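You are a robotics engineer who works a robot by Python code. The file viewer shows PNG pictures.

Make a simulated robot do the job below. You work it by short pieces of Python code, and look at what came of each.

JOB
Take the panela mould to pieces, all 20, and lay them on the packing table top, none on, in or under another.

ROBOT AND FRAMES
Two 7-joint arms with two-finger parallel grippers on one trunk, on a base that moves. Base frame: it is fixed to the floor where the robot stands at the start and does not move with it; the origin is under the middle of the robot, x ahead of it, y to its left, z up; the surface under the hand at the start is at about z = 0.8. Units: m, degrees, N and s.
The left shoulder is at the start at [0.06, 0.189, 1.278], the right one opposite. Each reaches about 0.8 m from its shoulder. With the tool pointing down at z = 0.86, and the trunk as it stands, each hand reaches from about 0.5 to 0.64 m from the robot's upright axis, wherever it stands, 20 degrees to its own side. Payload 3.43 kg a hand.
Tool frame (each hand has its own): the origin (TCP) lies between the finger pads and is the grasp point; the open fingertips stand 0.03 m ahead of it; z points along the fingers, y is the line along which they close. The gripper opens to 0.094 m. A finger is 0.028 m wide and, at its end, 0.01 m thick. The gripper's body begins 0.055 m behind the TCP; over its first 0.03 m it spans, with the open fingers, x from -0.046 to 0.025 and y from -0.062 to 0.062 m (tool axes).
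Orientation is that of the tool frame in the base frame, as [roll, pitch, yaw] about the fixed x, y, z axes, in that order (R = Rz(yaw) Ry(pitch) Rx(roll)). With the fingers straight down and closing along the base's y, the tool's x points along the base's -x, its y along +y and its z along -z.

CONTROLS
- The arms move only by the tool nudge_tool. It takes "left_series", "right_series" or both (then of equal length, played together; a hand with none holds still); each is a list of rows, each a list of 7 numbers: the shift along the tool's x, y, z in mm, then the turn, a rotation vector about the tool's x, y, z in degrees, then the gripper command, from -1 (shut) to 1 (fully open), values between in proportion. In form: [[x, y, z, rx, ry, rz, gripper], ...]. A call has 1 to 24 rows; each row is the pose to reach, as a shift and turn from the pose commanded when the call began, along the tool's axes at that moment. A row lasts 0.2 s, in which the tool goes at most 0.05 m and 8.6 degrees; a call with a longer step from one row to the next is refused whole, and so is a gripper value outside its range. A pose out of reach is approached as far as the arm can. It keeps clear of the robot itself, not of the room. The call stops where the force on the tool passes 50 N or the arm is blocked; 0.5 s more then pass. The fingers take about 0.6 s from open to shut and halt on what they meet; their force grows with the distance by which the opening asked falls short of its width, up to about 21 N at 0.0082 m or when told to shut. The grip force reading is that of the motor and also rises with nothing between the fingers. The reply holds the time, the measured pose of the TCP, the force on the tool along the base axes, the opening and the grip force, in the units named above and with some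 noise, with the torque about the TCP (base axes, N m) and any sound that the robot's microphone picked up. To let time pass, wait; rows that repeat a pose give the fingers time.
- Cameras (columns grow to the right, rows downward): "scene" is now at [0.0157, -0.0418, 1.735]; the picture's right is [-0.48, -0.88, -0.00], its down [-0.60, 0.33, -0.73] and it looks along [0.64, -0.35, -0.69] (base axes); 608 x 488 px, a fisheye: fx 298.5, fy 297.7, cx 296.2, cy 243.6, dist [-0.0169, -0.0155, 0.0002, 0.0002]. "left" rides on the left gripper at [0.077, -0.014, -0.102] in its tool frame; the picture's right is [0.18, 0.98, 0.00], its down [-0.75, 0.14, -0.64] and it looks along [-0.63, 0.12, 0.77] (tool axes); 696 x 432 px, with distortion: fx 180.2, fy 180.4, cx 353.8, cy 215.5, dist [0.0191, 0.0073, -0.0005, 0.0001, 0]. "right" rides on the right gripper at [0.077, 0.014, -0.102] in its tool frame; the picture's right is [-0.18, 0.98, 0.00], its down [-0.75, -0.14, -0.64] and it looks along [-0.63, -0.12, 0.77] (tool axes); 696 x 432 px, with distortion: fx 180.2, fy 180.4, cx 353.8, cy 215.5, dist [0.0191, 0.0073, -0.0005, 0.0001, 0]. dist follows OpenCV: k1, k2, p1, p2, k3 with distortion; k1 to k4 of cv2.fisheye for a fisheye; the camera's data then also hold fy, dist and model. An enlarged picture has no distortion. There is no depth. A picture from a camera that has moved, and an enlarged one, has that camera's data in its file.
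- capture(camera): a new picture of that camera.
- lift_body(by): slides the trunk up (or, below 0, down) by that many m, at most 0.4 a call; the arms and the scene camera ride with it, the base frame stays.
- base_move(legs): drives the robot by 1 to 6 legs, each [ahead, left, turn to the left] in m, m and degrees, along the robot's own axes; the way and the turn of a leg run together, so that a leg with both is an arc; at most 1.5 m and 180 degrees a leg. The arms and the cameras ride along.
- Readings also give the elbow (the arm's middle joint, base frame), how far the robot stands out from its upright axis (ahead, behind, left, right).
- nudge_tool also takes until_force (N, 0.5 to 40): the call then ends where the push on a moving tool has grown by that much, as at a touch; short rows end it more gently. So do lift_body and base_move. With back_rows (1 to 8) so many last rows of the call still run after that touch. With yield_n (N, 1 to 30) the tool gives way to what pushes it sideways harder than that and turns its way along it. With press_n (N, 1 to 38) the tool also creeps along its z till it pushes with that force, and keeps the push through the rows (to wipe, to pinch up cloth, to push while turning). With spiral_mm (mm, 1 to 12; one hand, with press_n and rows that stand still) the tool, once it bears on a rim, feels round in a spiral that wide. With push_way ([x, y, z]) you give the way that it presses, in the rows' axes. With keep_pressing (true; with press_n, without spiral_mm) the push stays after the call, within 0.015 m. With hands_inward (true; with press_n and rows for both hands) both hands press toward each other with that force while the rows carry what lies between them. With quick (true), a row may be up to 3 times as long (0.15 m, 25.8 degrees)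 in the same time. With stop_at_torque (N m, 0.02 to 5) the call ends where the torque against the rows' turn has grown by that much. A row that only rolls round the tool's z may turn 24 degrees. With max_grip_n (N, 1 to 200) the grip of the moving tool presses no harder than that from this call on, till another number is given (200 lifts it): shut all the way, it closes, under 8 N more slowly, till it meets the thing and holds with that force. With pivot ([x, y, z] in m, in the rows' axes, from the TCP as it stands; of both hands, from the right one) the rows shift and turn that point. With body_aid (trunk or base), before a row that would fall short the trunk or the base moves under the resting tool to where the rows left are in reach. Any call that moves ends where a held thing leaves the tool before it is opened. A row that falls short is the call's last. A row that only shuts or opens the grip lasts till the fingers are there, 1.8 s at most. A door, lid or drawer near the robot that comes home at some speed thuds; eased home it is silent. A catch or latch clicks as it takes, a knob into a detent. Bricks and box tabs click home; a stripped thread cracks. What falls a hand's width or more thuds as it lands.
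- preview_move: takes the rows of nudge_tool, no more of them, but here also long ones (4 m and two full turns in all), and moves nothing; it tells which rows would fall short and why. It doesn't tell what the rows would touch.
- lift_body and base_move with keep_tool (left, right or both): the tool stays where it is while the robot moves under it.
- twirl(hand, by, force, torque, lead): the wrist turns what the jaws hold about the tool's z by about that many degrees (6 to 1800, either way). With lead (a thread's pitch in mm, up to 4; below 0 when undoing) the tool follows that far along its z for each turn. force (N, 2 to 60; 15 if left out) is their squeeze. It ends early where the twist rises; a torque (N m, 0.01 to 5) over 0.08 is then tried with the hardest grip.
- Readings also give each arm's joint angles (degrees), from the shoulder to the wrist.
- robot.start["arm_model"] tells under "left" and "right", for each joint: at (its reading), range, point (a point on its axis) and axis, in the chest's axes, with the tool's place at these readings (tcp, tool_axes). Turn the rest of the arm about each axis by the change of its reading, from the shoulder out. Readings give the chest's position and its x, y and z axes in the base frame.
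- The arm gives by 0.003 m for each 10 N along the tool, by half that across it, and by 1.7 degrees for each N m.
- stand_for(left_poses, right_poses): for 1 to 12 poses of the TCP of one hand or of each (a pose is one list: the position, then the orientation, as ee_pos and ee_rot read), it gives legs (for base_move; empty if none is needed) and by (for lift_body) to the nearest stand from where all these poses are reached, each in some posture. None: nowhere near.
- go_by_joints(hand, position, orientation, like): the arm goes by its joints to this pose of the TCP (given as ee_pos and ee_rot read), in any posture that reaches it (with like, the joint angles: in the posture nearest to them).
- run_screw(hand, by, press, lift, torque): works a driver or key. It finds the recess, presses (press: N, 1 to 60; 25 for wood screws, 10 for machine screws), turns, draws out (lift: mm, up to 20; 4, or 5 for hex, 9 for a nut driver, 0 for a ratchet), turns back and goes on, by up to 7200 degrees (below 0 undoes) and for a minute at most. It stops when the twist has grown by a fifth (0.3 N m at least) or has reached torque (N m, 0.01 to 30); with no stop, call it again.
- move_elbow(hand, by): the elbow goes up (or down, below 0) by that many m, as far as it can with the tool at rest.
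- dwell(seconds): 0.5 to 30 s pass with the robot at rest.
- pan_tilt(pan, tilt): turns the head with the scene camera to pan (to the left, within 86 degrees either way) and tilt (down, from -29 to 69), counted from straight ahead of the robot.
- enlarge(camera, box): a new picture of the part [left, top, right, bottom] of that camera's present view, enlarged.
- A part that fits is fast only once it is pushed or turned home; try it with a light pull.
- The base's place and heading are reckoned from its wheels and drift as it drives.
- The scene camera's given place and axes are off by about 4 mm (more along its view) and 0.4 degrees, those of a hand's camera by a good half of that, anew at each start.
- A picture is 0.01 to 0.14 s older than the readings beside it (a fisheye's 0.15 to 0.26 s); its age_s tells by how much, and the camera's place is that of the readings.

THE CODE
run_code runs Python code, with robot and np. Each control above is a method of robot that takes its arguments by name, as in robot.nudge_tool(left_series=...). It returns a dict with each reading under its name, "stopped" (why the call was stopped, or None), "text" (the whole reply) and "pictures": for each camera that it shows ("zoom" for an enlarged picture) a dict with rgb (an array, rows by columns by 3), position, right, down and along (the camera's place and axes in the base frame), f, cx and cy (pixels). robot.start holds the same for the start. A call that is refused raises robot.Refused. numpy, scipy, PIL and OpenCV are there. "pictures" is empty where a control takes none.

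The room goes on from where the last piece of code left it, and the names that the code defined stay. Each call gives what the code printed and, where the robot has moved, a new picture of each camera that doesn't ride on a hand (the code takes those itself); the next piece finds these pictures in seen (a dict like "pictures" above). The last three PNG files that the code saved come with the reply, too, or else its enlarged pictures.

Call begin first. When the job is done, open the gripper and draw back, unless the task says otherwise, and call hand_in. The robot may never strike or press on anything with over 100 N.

Request:
begin()

```text
The code runs in /workdir/runs/start0.
time: 0.0
left_ee_pos: [0.4059, -0.0832, 1.0304]
left_ee_rot: [180.0, -0.2, 180.0]
left_ft_force: [-0.5, -0.3, -1.2]
left_moment: [-0.02, 0.0, -0.02]
left_grip_width: 0.094
left_grasp_force: 0.1
left_joint angles: [-38.1, 42.3, 18.2, 86.7, 0.1, 32.7, 38.0]
left_elbow: [0.2668, 0.027, 1.4429]
right_ee_pos: [0.2706, -0.314, 1.0668]
right_ee_rot: [179.9, -0.1, 179.9]
right_ft_force: [-0.6, 0.2, 1.0]
right_moment: [0.05, -0.01, 0.0]
right_grip_width: 0.0941
right_grasp_force: 0.0
right_joint angles: [30.4, 5.7, 37.1, 124.3, 0.0, 12.8, -30.4]
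right_elbow: [0.1923, -0.2643, 1.529]
trunk travel left (down, up): [-0.85, 0.14]
robot x, y, heading: [0.0003, 0.0028, -0.1]
stands out: [0.461, 0.23, 0.279, 0.375]
chest position: [0.0025, -0.0017, 1.2779]
chest axes: [[1.0, 0.0, -0.0012], [0.0, 1.0, 0.0012], [0.0012, -0.0012, 1.0]]
head pan, tilt: [-28.4, 43.3]
at 0 s; pictures: scene
```

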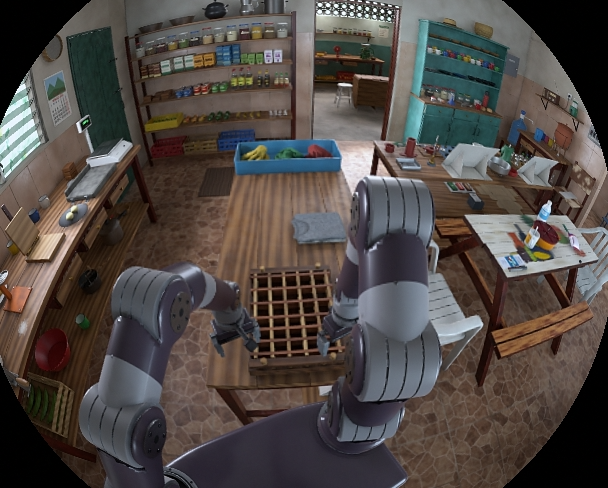

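```python
from PIL import Image
print(robot.start.keys())
print(robot.start['text'])
r=robot.enlarge(camera='scene',box=[200,220,400,400])
print(r['text'])
Image.fromarray(r['pictures']['zoom']['rgb']).save('z.png')
for c in ['left','right']:
    r=robot.capture(camera=c)
    print(r['text'])
    p=r['pictures'][c]
    print({k:v for k,v in p.items() if k!='rgb'})
    Image.fromarray(p['rgb']).resize((1392,864),Image.LANCZOS).save(c+'.png')
print(robot.start['arm_model'])
```

```text
dict_keys(['stopped', 'text', 'time', 'left_ee_pos', 'left_ee_rot', 'left_ft_force', 'left_moment', 'left_grip_width', 'left_grasp_force', 'left_joint angles', 'left_elbow', 'right_ee_pos', 'right_ee_rot', 'right_ft_force', 'right_moment', 'right_grip_width', 'right_grasp_force', 'right_joint angles', 'right_elbow', 'trunk travel left (down, up)', 'robot x, y, heading', 'stands out', 'chest position', 'chest axes', 'head pan, tilt', 'pictures', 'arm_model'])
time: 0.0
left_ee_pos: [0.4059, -0.0832, 1.0304]
left_ee_rot: [180.0, -0.2, 180.0]
left_ft_force: [-0.5, -0.3, -1.2]
left_moment: [-0.02, 0.0, -0.02]
left_grip_width: 0.094
left_grasp_force: 0.1
left_joint angles: [-38.1, 42.3, 18.2, 86.7, 0.1, 32.7, 38.0]
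left_elbow: [0.2668, 0.027, 1.4429]
right_ee_pos: [0.2706, -0.314, 1.0668]
right_ee_rot: [179.9, -0.1, 179.9]
right_ft_force: [-0.6, 0.2, 1.0]
right_moment: [0.05, -0.01, 0.0]
right_grip_width: 0.0941
right_grasp_force: 0.0
right_joint angles: [30.4, 5.7, 37.1, 124.3, 0.0, 12.8, -30.4]
right_elbow: [0.1923, -0.2643, 1.529]
trunk travel left (down, up): [-0.85, 0.14]
robot x, y, heading: [0.0003, 0.0028, -0.1]
stands out: [0.461, 0.23, 0.279, 0.375]
chest position: [0.0025, -0.0017, 1.2779]
chest axes: [[1.0, 0.0, -0.0012], [0.0, 1.0, 0.0012], [0.0012, -0.0012, 1.0]]
head pan, tilt: [-28.4, 43.3]
2.60 times; it has an f, cx and cy of its own
taken
{'position': array([ 0.3301, -0.0977,  1.1319]), 'right': array([-0.1833,  0.9831,  0.0014]), 'down': array([0.7551, 0.1399, 0.6404]), 'along': array([ 0.6294,  0.1184, -0.7681]), 'f': 180.2, 'cx': 353.8, 'cy': 215.5, 'fy': 180.4, 'dist': array([ 0.0191,  0.0073, -0.0005,  0.0001,  0.    ]), 'model': 'radial', 'age_s': 0.037}
taken
{'position': array([ 0.1942, -0.2983,  1.1691]), 'right': array([0.1836, 0.983 , 0.0027]), 'down': array([ 0.7536, -0.1424,  0.6417]), 'along': array([ 0.6312, -0.1157, -0.7669]), 'f': 180.2, 'cx': 353.8, 'cy': 215.5, 'fy': 180.4, 'dist': array([ 0.0191,  0.0073, -0.0005,  0.0001,  0.    ]), 'model': 'radial', 'age_s': 0.044}
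{'left': {'at': [-38.1, 42.32, 18.2, 86.72, 0.11, 32.72, 37.99], 'range': [[-129.0, 129.0], [-18.0, 155.0], [-26.0, 95.0], [2.0, 147.0], [-164.0, 164.0], [-115.0, 55.0], [-172.0, 172.0]], 'point': [[0.0585, 0.1903, -0.0998], [0.0584, 0.1904, 0.0002], [0.1424, 0.1246, 0.1178], [0.2645, 0.0288, 0.166], [0.3244, -0.0181, 0.1121], [0.4029, -0.0797, -0.0424], [0.403, -0.0799, -0.1124]], 'axis': [[-0.0012, 0.0012, 1.0], [0.6171, 0.7869, -0.0002], [0.6171, 0.7869, -0.0002], [0.6171, 0.7869, -0.0002], [-0.4269, 0.3349, 0.84], [0.6158, 0.7879, -0.0012], [-0.0011, 0.0024, 1.0]], 'slides': [False, False, False, False, False, False, False], 'tcp': [0.4031, -0.0802, -0.2474], 'tool_axes': [[-1.0, 0.0004, -0.0011], [0.0004, 1.0, -0.0024], [0.0011, -0.0024, -1.0]]}, 'right': {'at': [30.38, 5.68, 37.15, 124.31, 0.0, 12.84, -30.38], 'range': [[-129.0, 129.0], [-18.0, 155.0], [-26.0, 95.0], [2.0, 147.0], [-164.0, 164.0], [-115.0, 55.0], [-172.0, 172.0]], 'point': [[0.0585, -0.1874, -0.0993], [0.0584, -0.1873, 0.0007], [0.0718, -0.195, 0.1587], [0.1867, -0.2623, 0.2518], [0.2326, -0.2893, 0.1752], [0.2681, -0.3102, -0.004], [0.2682, -0.3103, -0.074]], 'axis': [[0.0012, -0.0012, -1.0], [0.5057, 0.8627, -0.0004], [0.5057, 0.8627, -0.0004], [0.5057, 0.8627, -0.0004], [0.1932, -0.1138, -0.9745], [0.5057, 0.8627, -0.0004], [0.0015, -0.0014, -1.0]], 'slides': [False, False, False, False, False, False, False], 'tcp': [0.2684, -0.3105, -0.209], 'tool_axes': [[-1.0, 0.0, -0.0015], [0.0, 1.0, -0.0014], [0.0015, -0.0014, -1.0]]}}
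at 0 s; pictures: z.png, left.png, right.png
```

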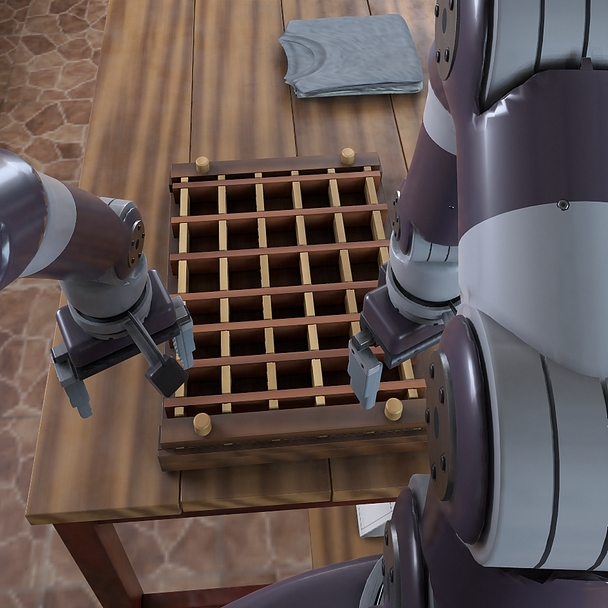

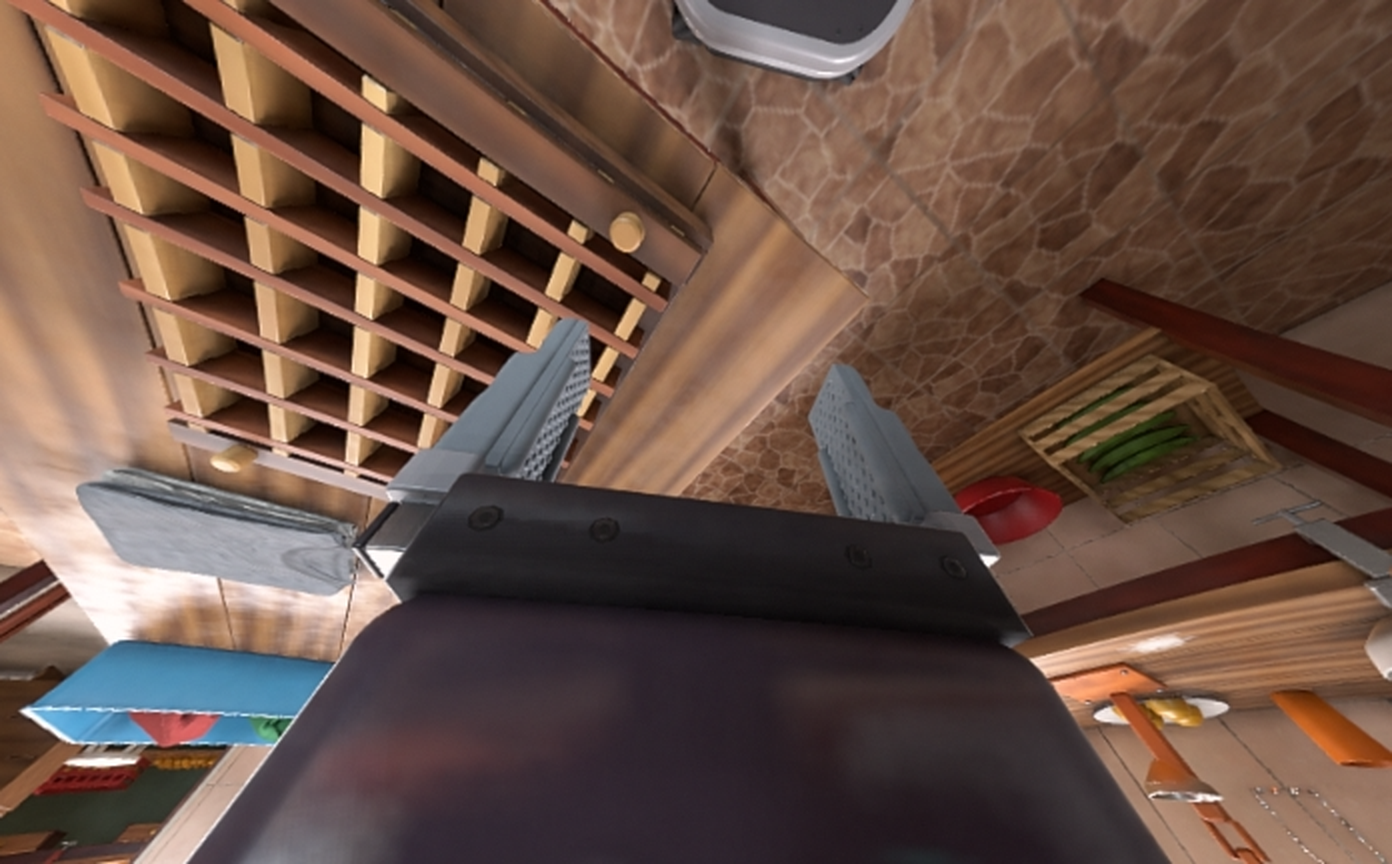

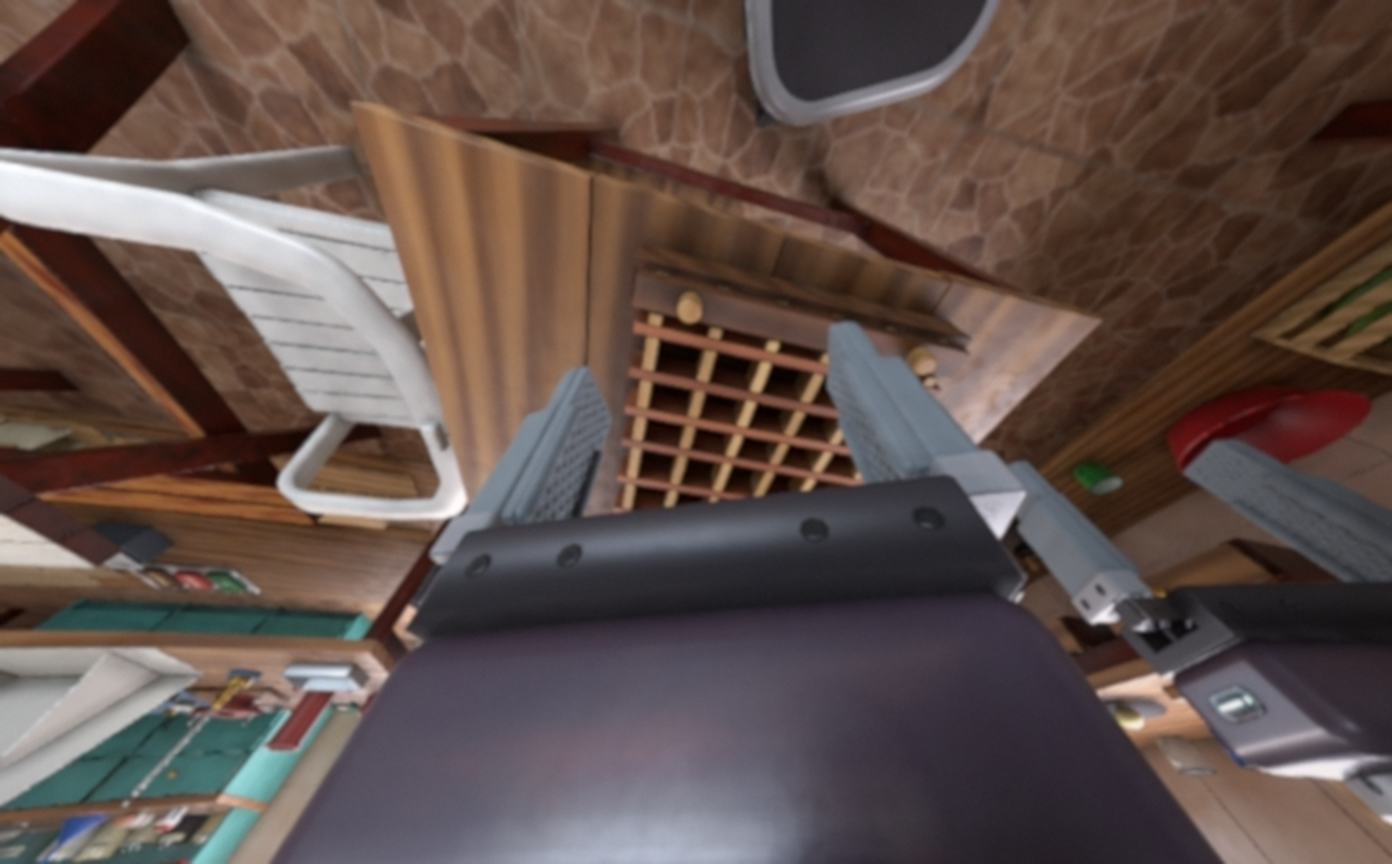

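```python
import cv2, pickle
from scipy.spatial.transform import Rotation as Rot
np.set_printoptions(precision=4,suppress=True,linewidth=160)
P={}
def zoom(cam,box,name,scale=1):
    r=robot.enlarge(camera=cam,box=box)
    p=r['pictures']['zoom']; P[name]=p
    im=Image.fromarray(p['rgb'])
    if scale!=1: im=im.resize((int(im.width*scale),int(im.height*scale)),Image.LANCZOS)
    im.save(name+'.png')
    print(name,p['rgb'].shape,{k:v for k,v in p.items() if k!='rgb'})
    return p
zoom('scene',[240,320,350,390],'a1',2)
zoom('scene',[240,255,350,325],'a2',2)
zoom('left',[170,0,380,170],'a3',2)
print({k:v for k,v in robot.start['pictures']['scene'].items() if k!='rgb'})
```

```text
a1 (608, 608, 3) {'position': array([ 0.0157, -0.0418,  1.735 ]), 'right': array([-0.4754, -0.8798, -0.0005]), 'down': array([-0.6041,  0.3268, -0.7268]), 'along': array([ 0.6396, -0.3452, -0.6868]), 'f': 1483.6, 'cx': 310.6, 'cy': -296.8, 'age_s': 0.203}
a2 (608, 608, 3) {'position': array([ 0.0157, -0.0418,  1.735 ]), 'right': array([-0.4754, -0.8798, -0.0005]), 'down': array([-0.6041,  0.3268, -0.7268]), 'along': array([ 0.6396, -0.3452, -0.6868]), 'f': 1587.4, 'cx': 310.6, 'cy': 47.8, 'age_s': 0.203}
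a3 (434, 696, 3) {'position': array([ 0.3301, -0.0977,  1.1319]), 'right': array([-0.1833,  0.9831,  0.0014]), 'down': array([0.7551, 0.1399, 0.6404]), 'along': array([ 0.6294,  0.1184, -0.7681]), 'f': 480.7, 'cx': 551.6, 'cy': 551.8, 'age_s': 0.037}
{'position': array([ 0.0157, -0.0418,  1.735 ]), 'right': array([-0.4754, -0.8798, -0.0005]), 'down': array([-0.6041,  0.3268, -0.7268]), 'along': array([ 0.6396, -0.3452, -0.6868]), 'f': 298.5, 'cx': 296.2, 'cy': 243.6, 'fy': 297.7, 'dist': array([-0.0169, -0.0155,  0.0002,  0.0002]), 'model': 'fisheye', 'age_s': 0.203}
at 0 s; pictures: a1.png, a2.png, a3.png
```

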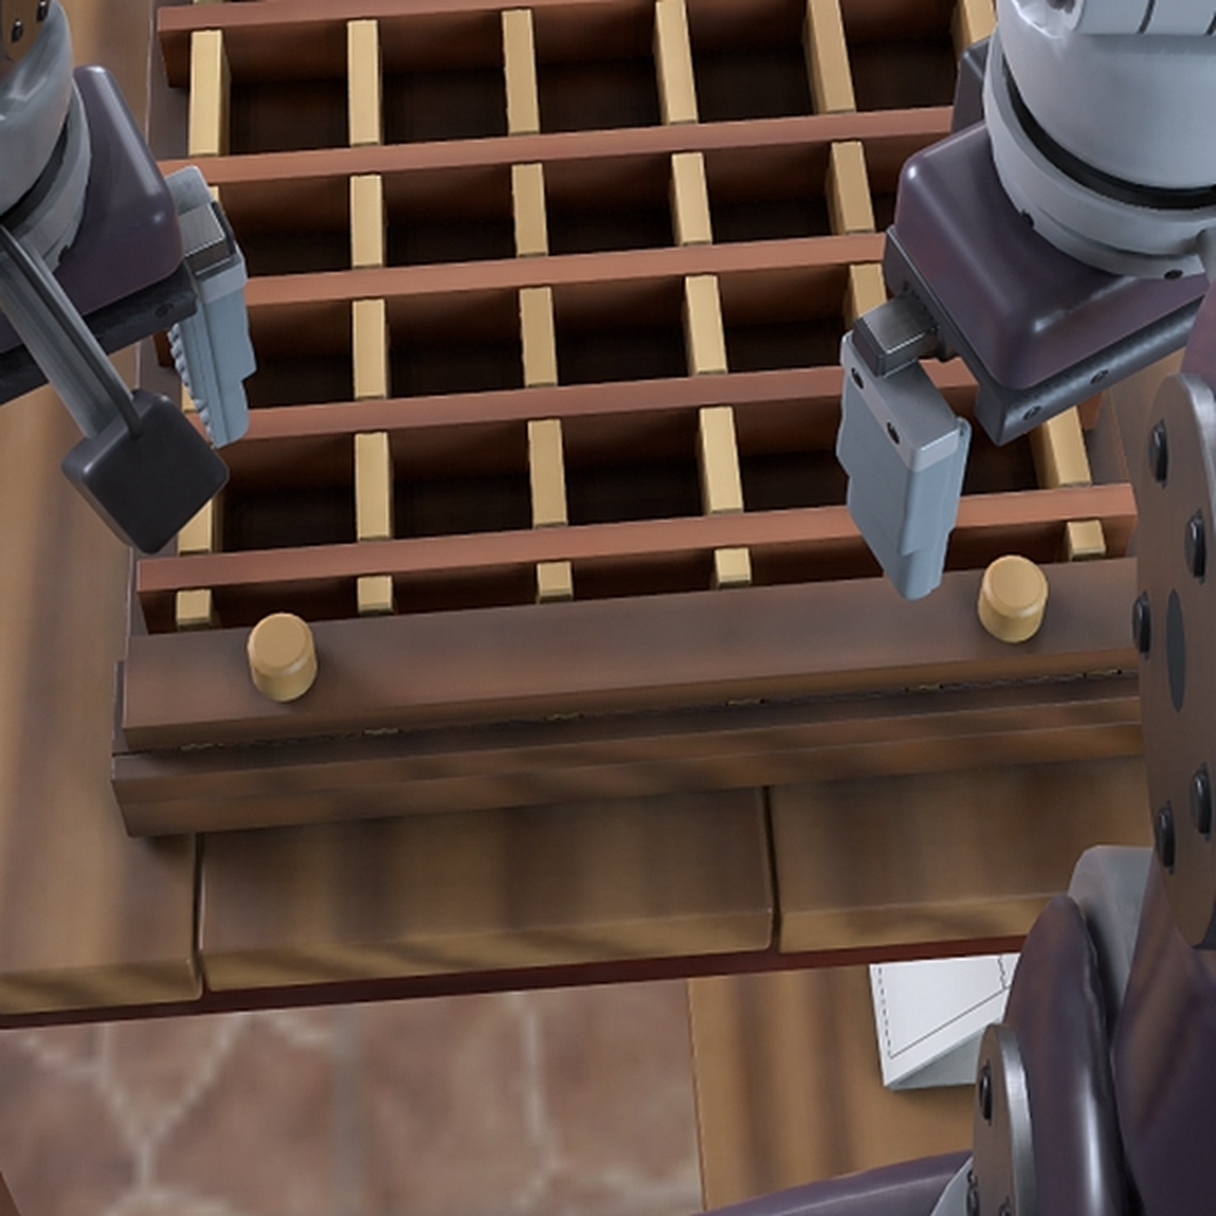

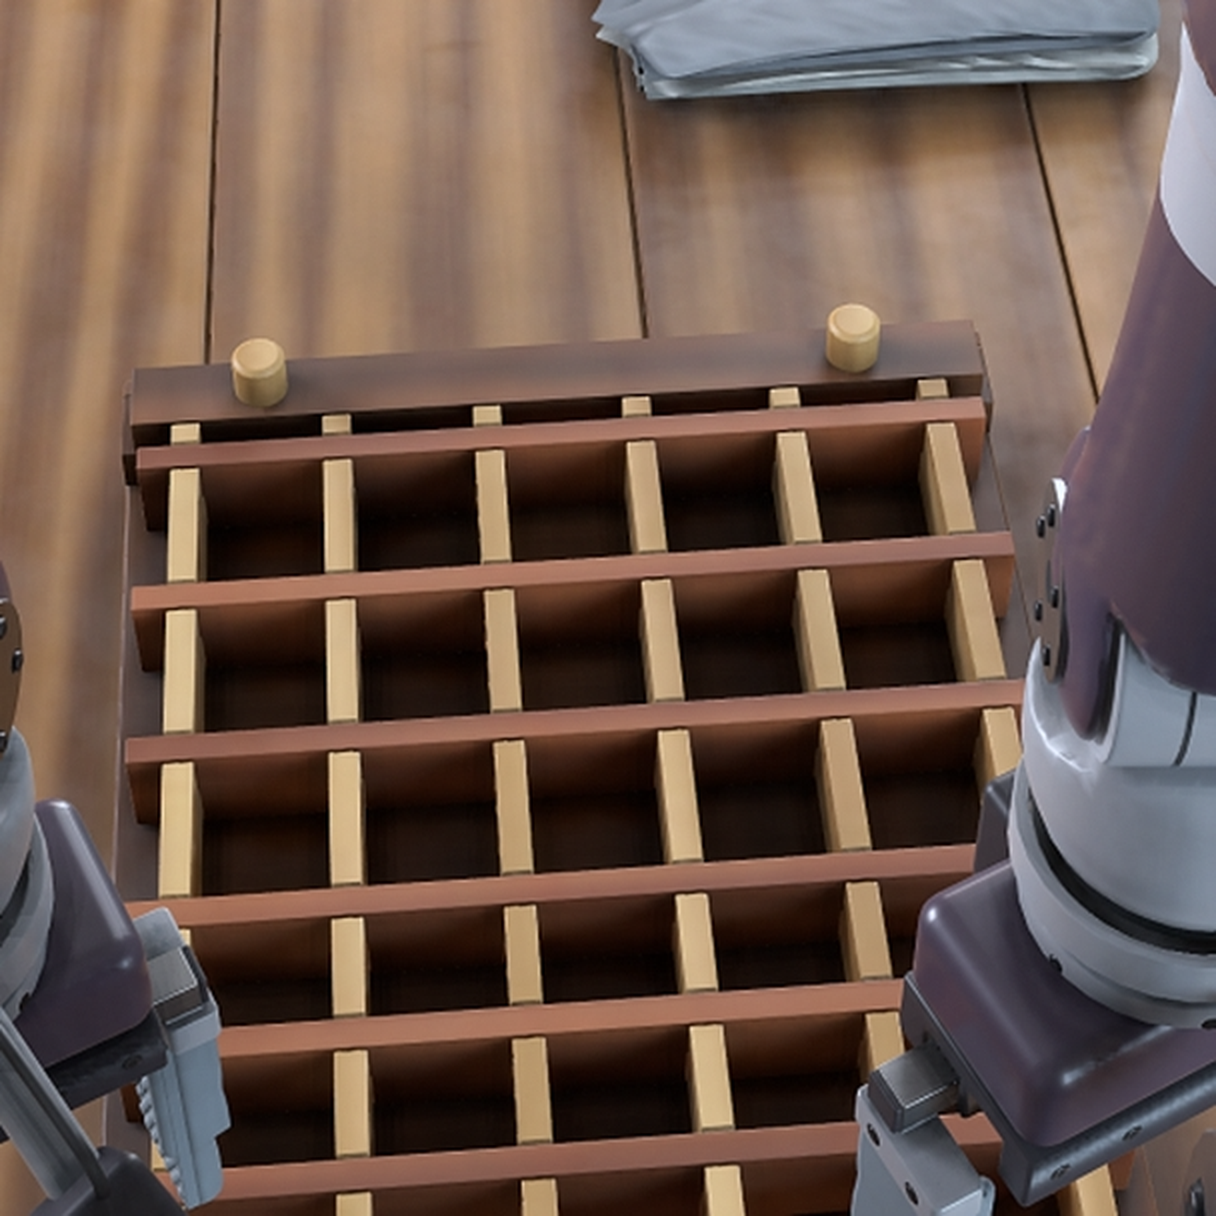

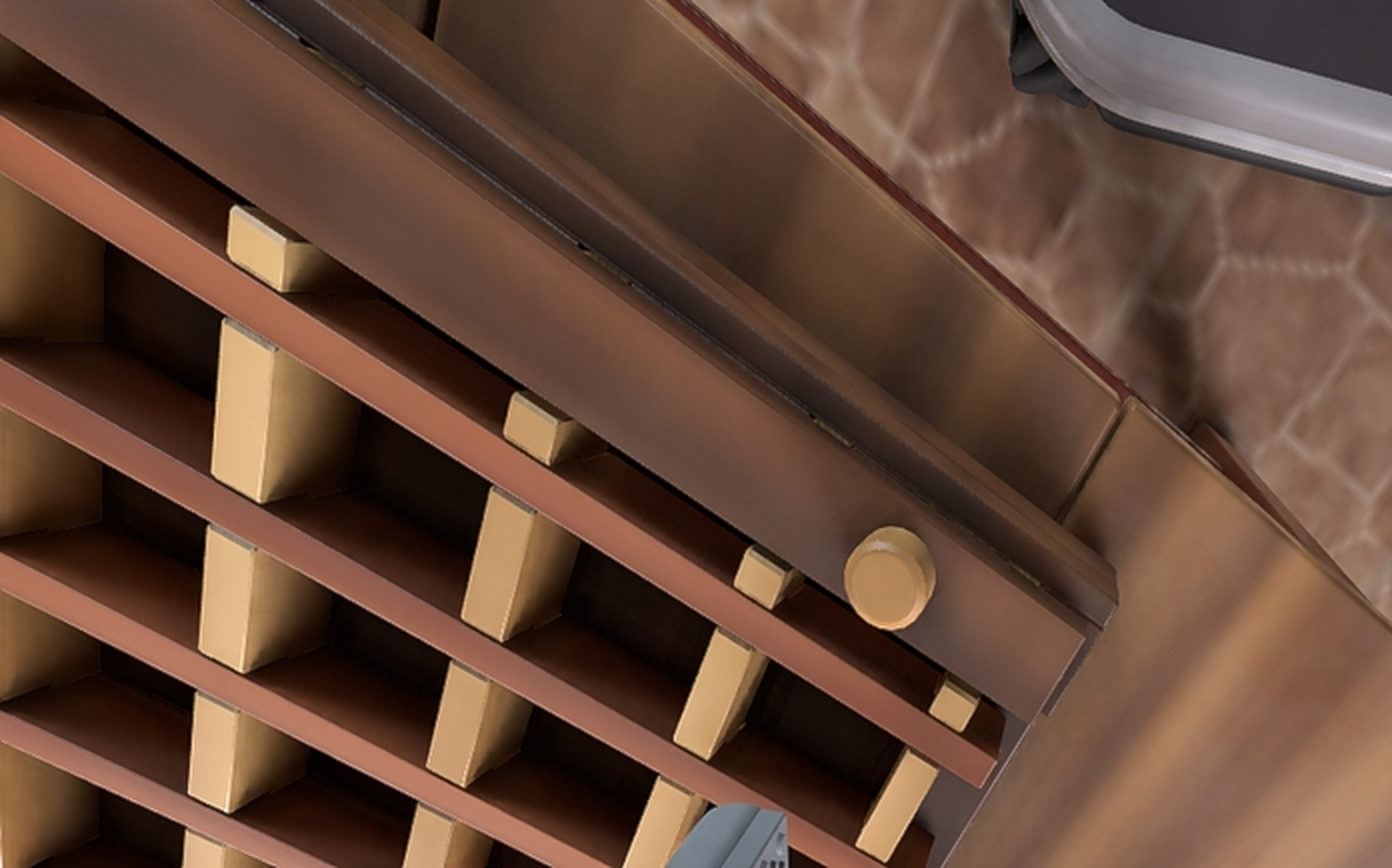

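```python
def ray(p,u,v):
    f=p['f']; fy=p.get('fy',f)
    m=p.get('model')
    if m is None:
        x=(u-p['cx'])/f; y=(v-p['cy'])/fy
    else:
        K=np.array([[f,0,p['cx']],[0,fy,p['cy']],[0,0,1]])
        pt=np.array([[[u,v]]],float)
        if m=='fisheye': x,y=cv2.fisheye.undistortPoints(pt,K,np.array(p['dist'],float))[0,0]
        else: x,y=cv2.undistortPointsIter(pt,K,np.array(p['dist'],float),None,None,(cv2.TERM_CRITERIA_COUNT|cv2.TERM_CRITERIA_EPS,100,1e-9))[0,0]
    d=np.array(p['right'])*x+np.array(p['down'])*y+np.array(p['along'])
    return np.array(p['position'],float),d/np.linalg.norm(d)
def onz(p,u,v,z):
    o,d=ray(p,u,v); return o+d*(z-o[2])/d[2]
def tri(*rays):
    A=np.zeros((3,3));b=np.zeros(3)
    for o,d in rays:
        M=np.eye(3)-np.outer(d,d);A+=M;b+=M@o
    x=np.linalg.solve(A,b)
    return x,[round(float(np.linalg.norm(np.cross(x-o,d))*1000),1) for o,d in rays]
def proj(p,X):
    X=np.atleast_2d(X)-np.array(p['position'])
    c=np.stack([X@np.array(p['right']),X@np.array(p['down']),X@np.array(p['along'])],1)
    f=p['f']; fy=p.get('fy',f); m=p.get('model')
    K=np.array([[f,0,p['cx']],[0,fy,p['cy']],[0,0,1]])
    if m=='fisheye':
        return cv2.fisheye.projectPoints(c.reshape(-1,1,3),np.zeros(3),np.zeros(3),K,np.array(p['dist'],float))[0].reshape(-1,2)
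    dist=np.array(p['dist'],float) if m else np.zeros(5)
    return cv2.projectPoints(c,np.zeros(3),np.zeros(3),K,dist)[0].reshape(-1,2)
def r2(n,u,v,s=2): return ray(P[n],(u+.5)/s-.5,(v+.5)/s-.5)
print('peg top',tri(r2('a1',281,641),r2('a3',886,591)))
print('bar corner near',tri(r2('a1',123,728),r2('a3',1085,643)))
print('slat corner',tri(r2('a1',137,560),r2('a3',980,788)))
print('batten corner',tri(r2('a1',111,778),r2('a3',1118,603)))
print('board bottom corner',tri(r2('a1',129,836),r2('a3',1112,566)))
print('table seam',tri(r2('a1',199,957),r2('a3',1123,403)))
print('tab',tri(r2('a1',554,578),r2('a3',537,426)))
```

```text
peg top (array([ 0.3814, -0.1316,  0.9188]), [0.5, 0.5])
bar corner near (array([ 0.3932, -0.0878,  0.8858]), [2.7, 2.7])
slat corner (array([ 0.4078, -0.1052,  0.9459]), [2.9, 2.9])
batten corner (array([ 0.3856, -0.0807,  0.8763]), [3.3, 3.3])
board bottom corner (array([ 0.3855, -0.0814,  0.835 ]), [3.7, 3.7])
table seam (array([ 0.3494, -0.0862,  0.8248]), [2.6, 2.6])
tab (array([ 0.3723, -0.2109,  0.8885]), [1.9, 1.9])
at 0 s; pictures: none, as the robot has not moved
```

```python
def planview(p,z,org,ang,xr,yr,res=0.002,name='plan',grid=0.1):
    # picture up = +u (ang), picture left = +v
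    c,s=np.cos(np.radians(ang)),np.sin(np.radians(ang))
    us=np.arange(xr[1],xr[0],-res); vs=np.arange(yr[1],yr[0],-res)
    U,V=np.meshgrid(us,vs,indexing='ij')
    X=np.stack([org[0]+c*U-s*V,org[1]+s*U+c*V,np.full_like(U,z)],-1).reshape(-1,3)
    px=proj(p,X).astype(np.float32)
    behind=((X-np.array(p['position']))@np.array(p['along']))<0.01
    px[behind]=-10
    im=cv2.remap(np.ascontiguousarray(p['rgb']),px[:,0].reshape(U.shape),px[:,1].reshape(U.shape),cv2.INTER_CUBIC)
    raw=im.copy()
    if grid:
        ov=im.copy()
        for u in np.arange(np.ceil(xr[0]/grid)*grid,xr[1],grid):
            r=int(round((xr[1]-u)/res)); cv2.line(ov,(0,r),(im.shape[1],r),(0,255,255),1); cv2.putText(im,'%.2f'%u,(2,r-2),0,0.4,(255,255,0),1);cv2.putText(ov,'%.2f'%u,(2,r-2),0,0.4,(255,255,0),1)
        for v in np.arange(np.ceil(yr[0]/grid)*grid,yr[1],grid):
            r=int(round((yr[1]-v)/res)); cv2.line(ov,(r,0),(r,im.shape[0]),(0,255,255),1); cv2.putText(im,'%.2f'%v,(r+2,12),0,0.4,(255,255,0),1);cv2.putText(ov,'%.2f'%v,(r+2,12),0,0.4,(255,255,0),1)
        im=cv2.addWeighted(im,0.65,ov,0.35,0)
    if name: Image.fromarray(im).save(name+'.png')
    return raw
p=robot.start['pictures']['scene']
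planview(p,0.8,(0,0),-25,(0.1,2.3),(-0.9,0.9),res=0.002)
planview(p,0.0,(0,0),-25,(-0.2,3.5),(-1.5,1.8),res=0.004,name='floor',grid=0.25)
zoom('scene',[200,120,380,280],'a4',2)
```

```text
a4 (608, 608, 3) {'position': array([ 0.0157, -0.0418,  1.735 ]), 'right': array([-0.4754, -0.8798, -0.0005]), 'down': array([-0.6041,  0.3268, -0.7268]), 'along': array([ 0.6396, -0.3452, -0.6868]), 'f': 911.5, 'cx': 326.2, 'cy': 456.0, 'age_s': 0.203}
at 0 s; pictures: plan.png, floor.png, a4.png
```

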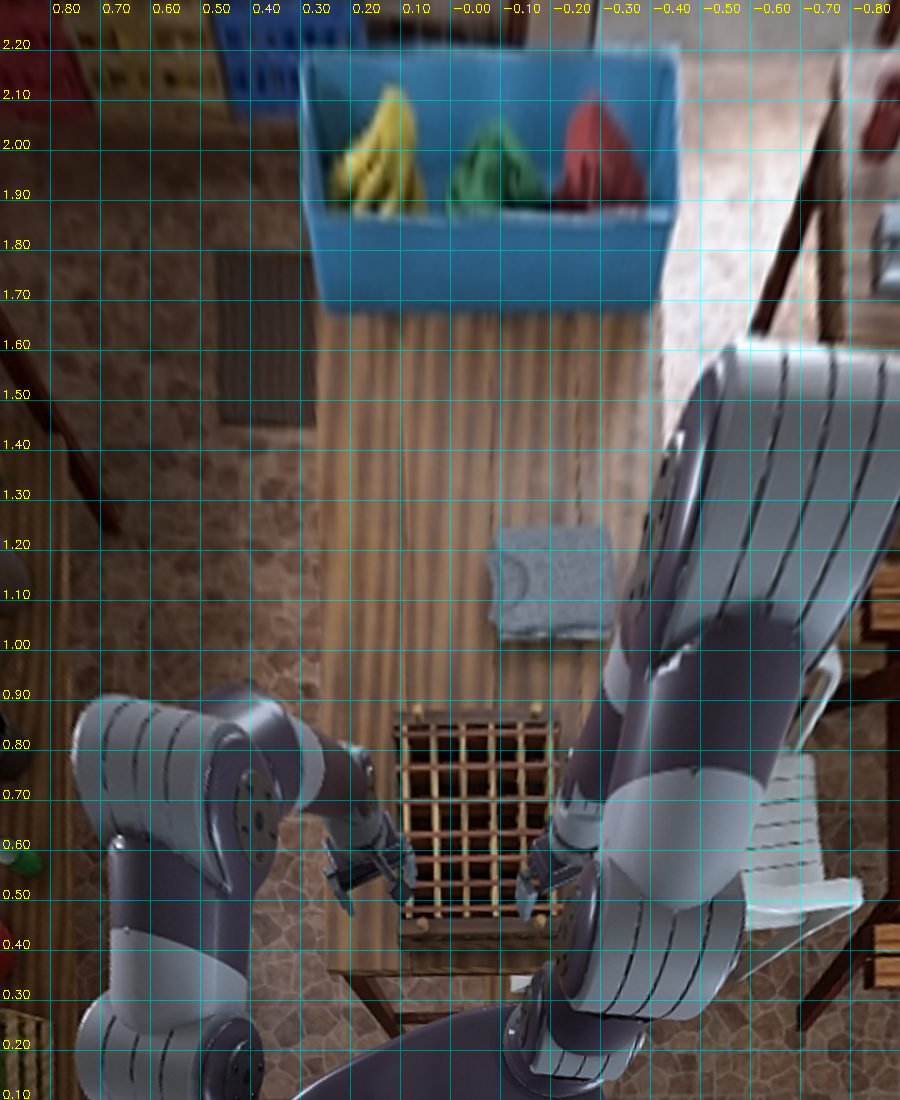

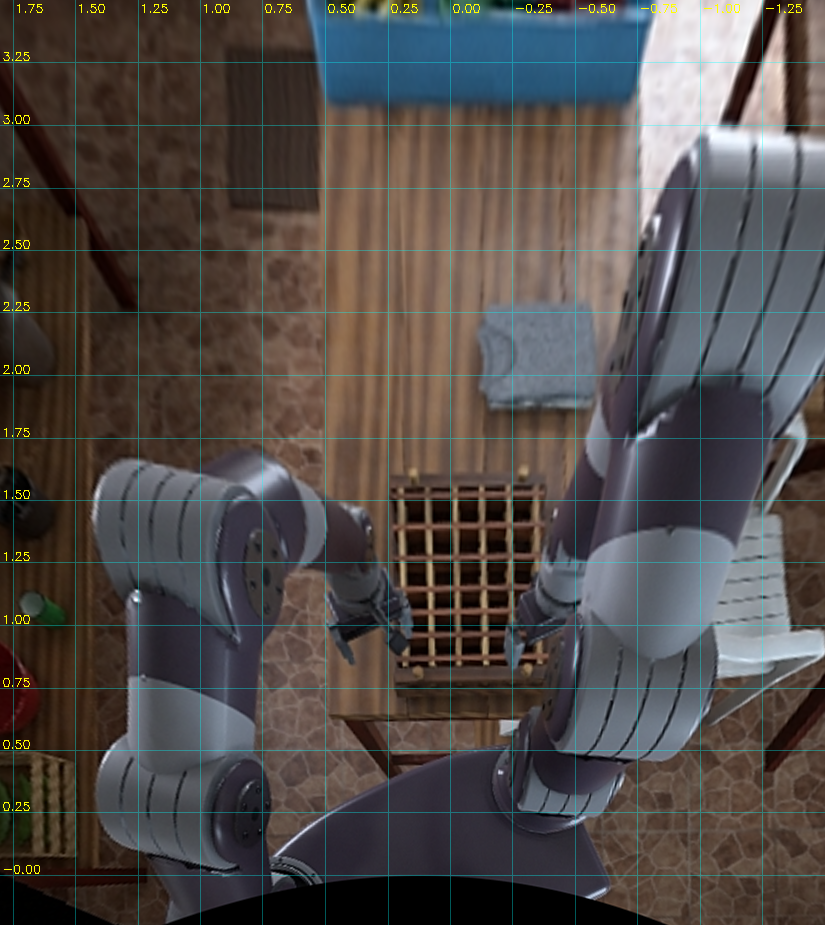

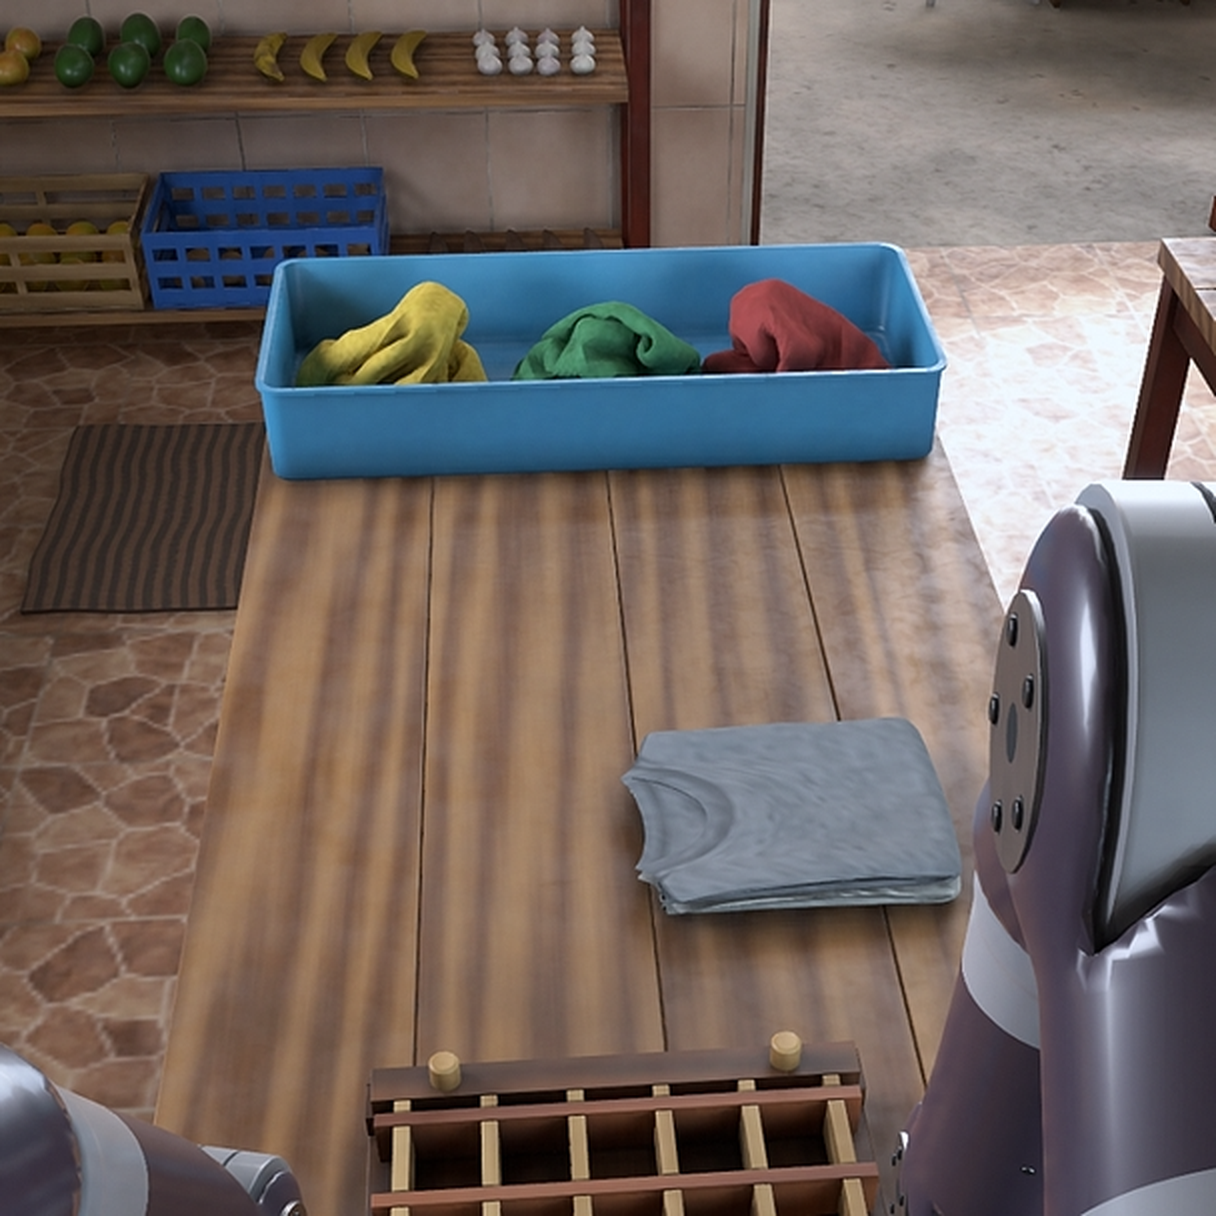

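```python
def snap(cam,name,scale=2):
    r=robot.capture(camera=cam); p=r['pictures'][cam]; P[name]=p
    im=Image.fromarray(p['rgb']); im.resize((im.width*scale,im.height*scale),Image.LANCZOS).save(name+'.png'); return p
r=robot.pan_tilt(pan=20,tilt=50); snap('scene','s1')
r=robot.pan_tilt(pan=80,tilt=50); snap('scene','s2')
r=robot.pan_tilt(pan=-85,tilt=50); snap('scene','s3')
print(r['text'])
```

```text
time: 6.2
left_ee_pos: [0.4057, -0.0831, 1.0307]
left_ee_rot: [179.9, -0.2, 180.0]
left_ft_force: [-0.6, 0.8, 0.3]
left_moment: [0.0, 0.02, 0.0]
left_grip_width: 0.094
left_grasp_force: 0.0
left_joint angles: [-38.1, 42.3, 18.2, 86.7, 0.1, 32.8, 38.0]
left_elbow: [0.2668, 0.027, 1.4429]
right_ee_pos: [0.2705, -0.3138, 1.0669]
right_ee_rot: [179.9, -0.1, 179.9]
right_ft_force: [0.3, -0.3, -0.6]
right_moment: [-0.03, -0.01, 0.01]
right_grip_width: 0.0941
right_grasp_force: 0.1
right_joint angles: [30.4, 5.7, 37.1, 124.3, 0.1, 12.9, -30.5]
right_elbow: [0.1923, -0.2643, 1.529]
trunk travel left (down, up): [-0.85, 0.14]
robot x, y, heading: [0.0003, 0.0028, -0.1]
stands out: [0.461, 0.23, 0.279, 0.375]
chest position: [0.0025, -0.0017, 1.2779]
chest axes: [[1.0, 0.0, -0.0012], [0.0, 1.0, 0.0012], [0.0012, -0.0012, 1.0]]
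head pan, tilt: [-85.0, 50.0]
at 6 s; pictures: scene, s1.png, s2.png, s3.png
```

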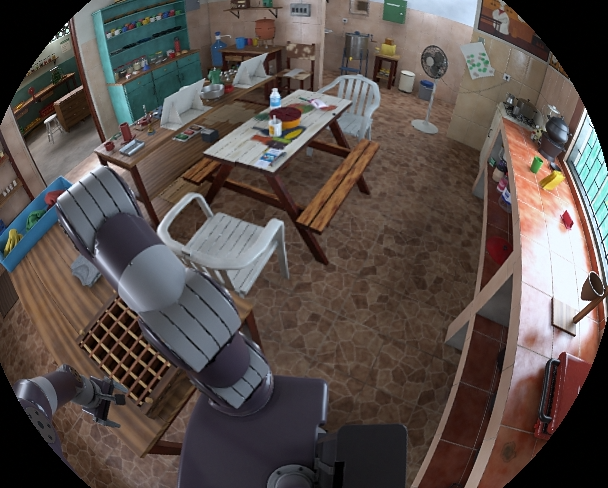

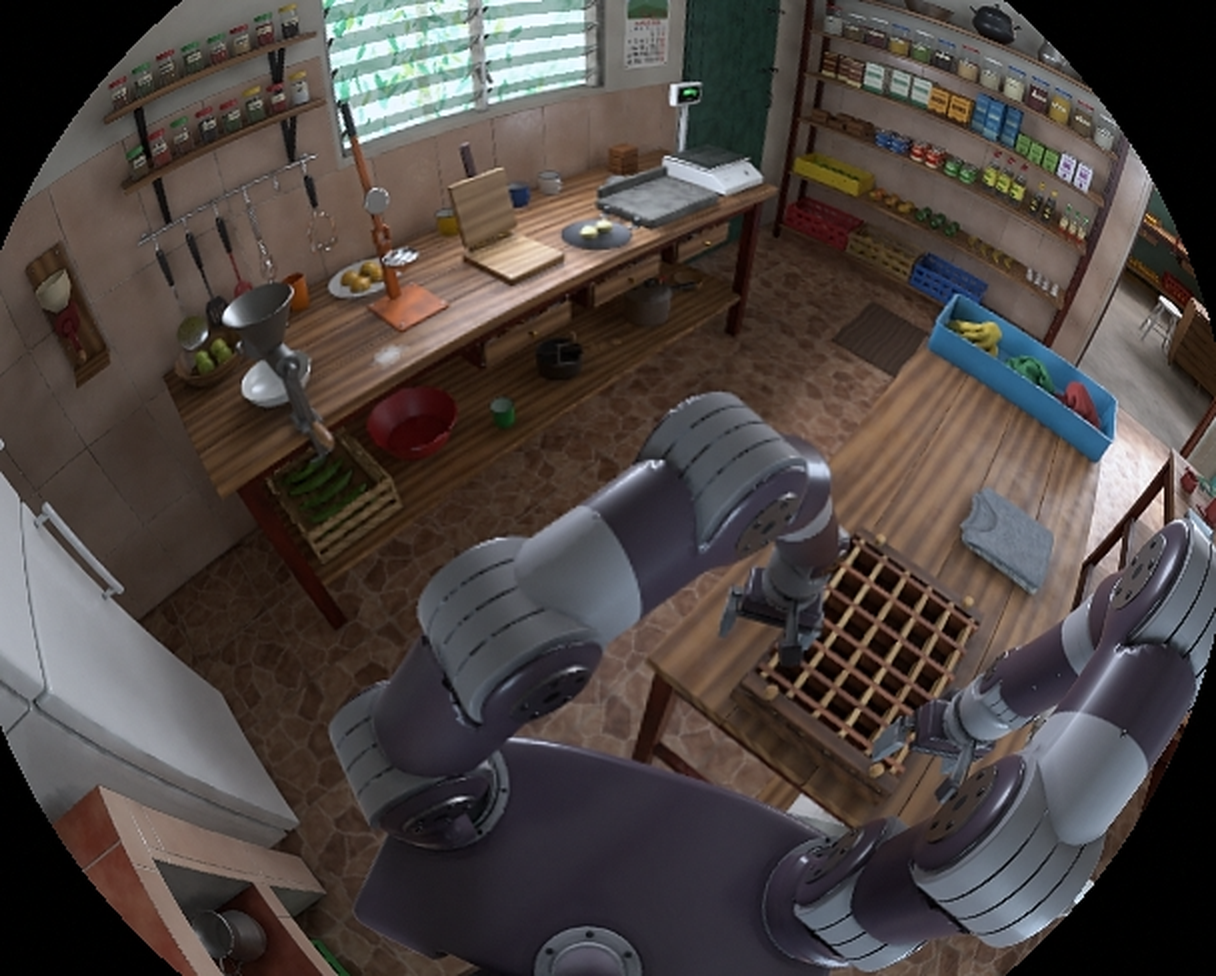

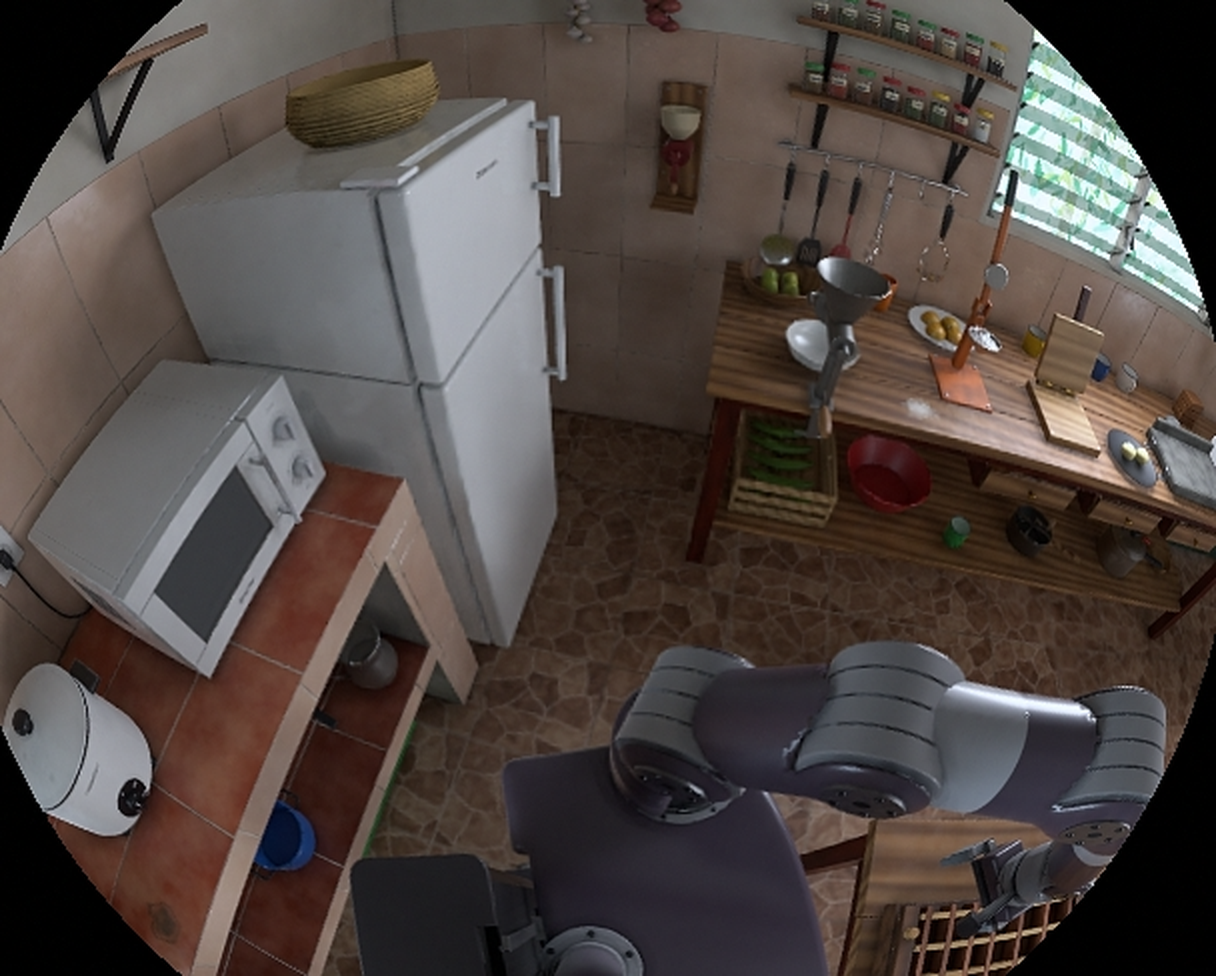

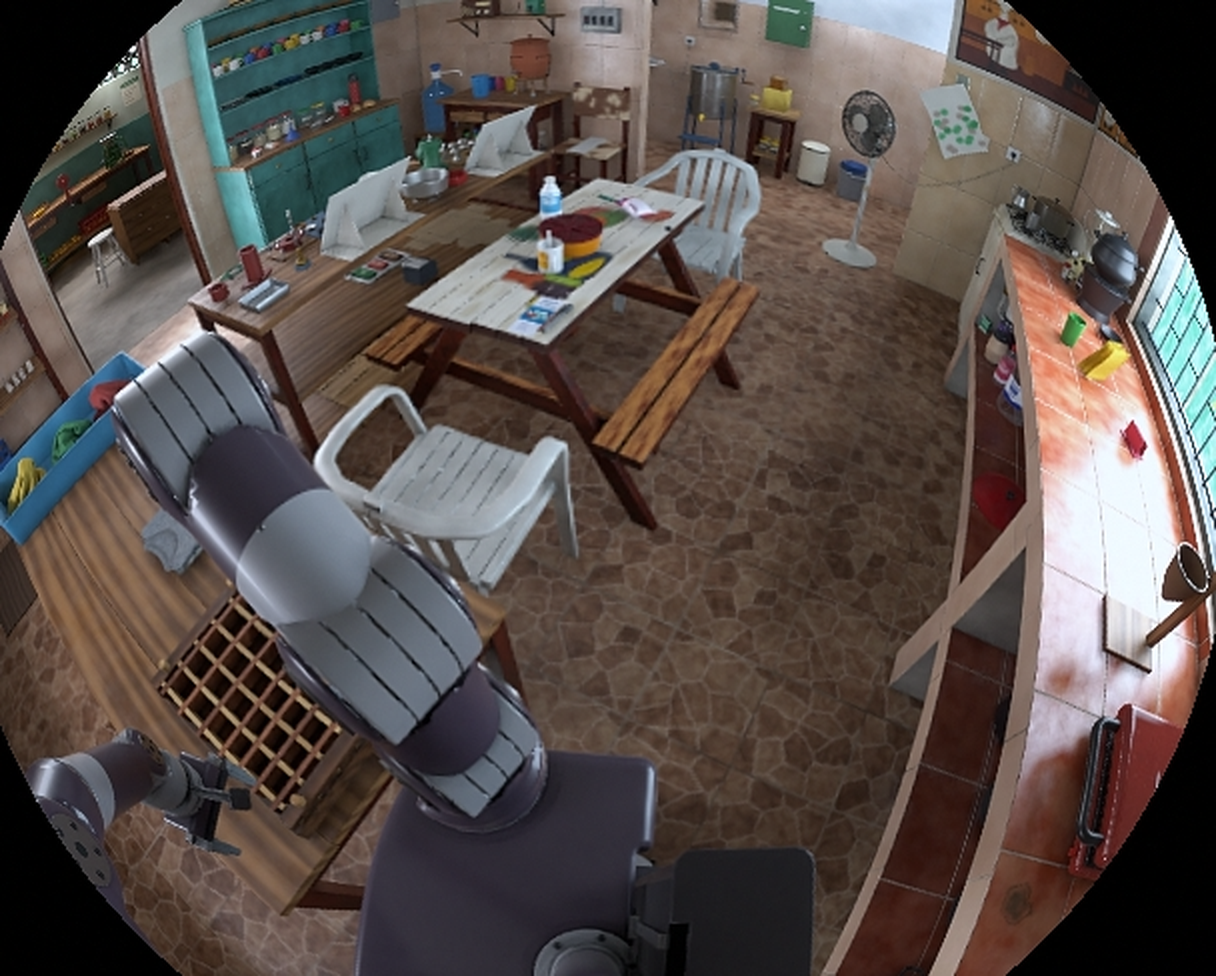

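```python
ims=[]
for n in ['s1','s2']:
    planview(P[n],0.0,(0,0),-25,(-1.2,3.0),(-1.0,2.2),res=0.004,name='f'+n,grid=0.25)
planview(P['s2'],0.85,(0,0),-25,(-1.2,2.0),(-0.6,1.8),res=0.003,name='g',grid=0.2)
```

```text
at 6 s; pictures: fs1.png, fs2.png, g.png
```

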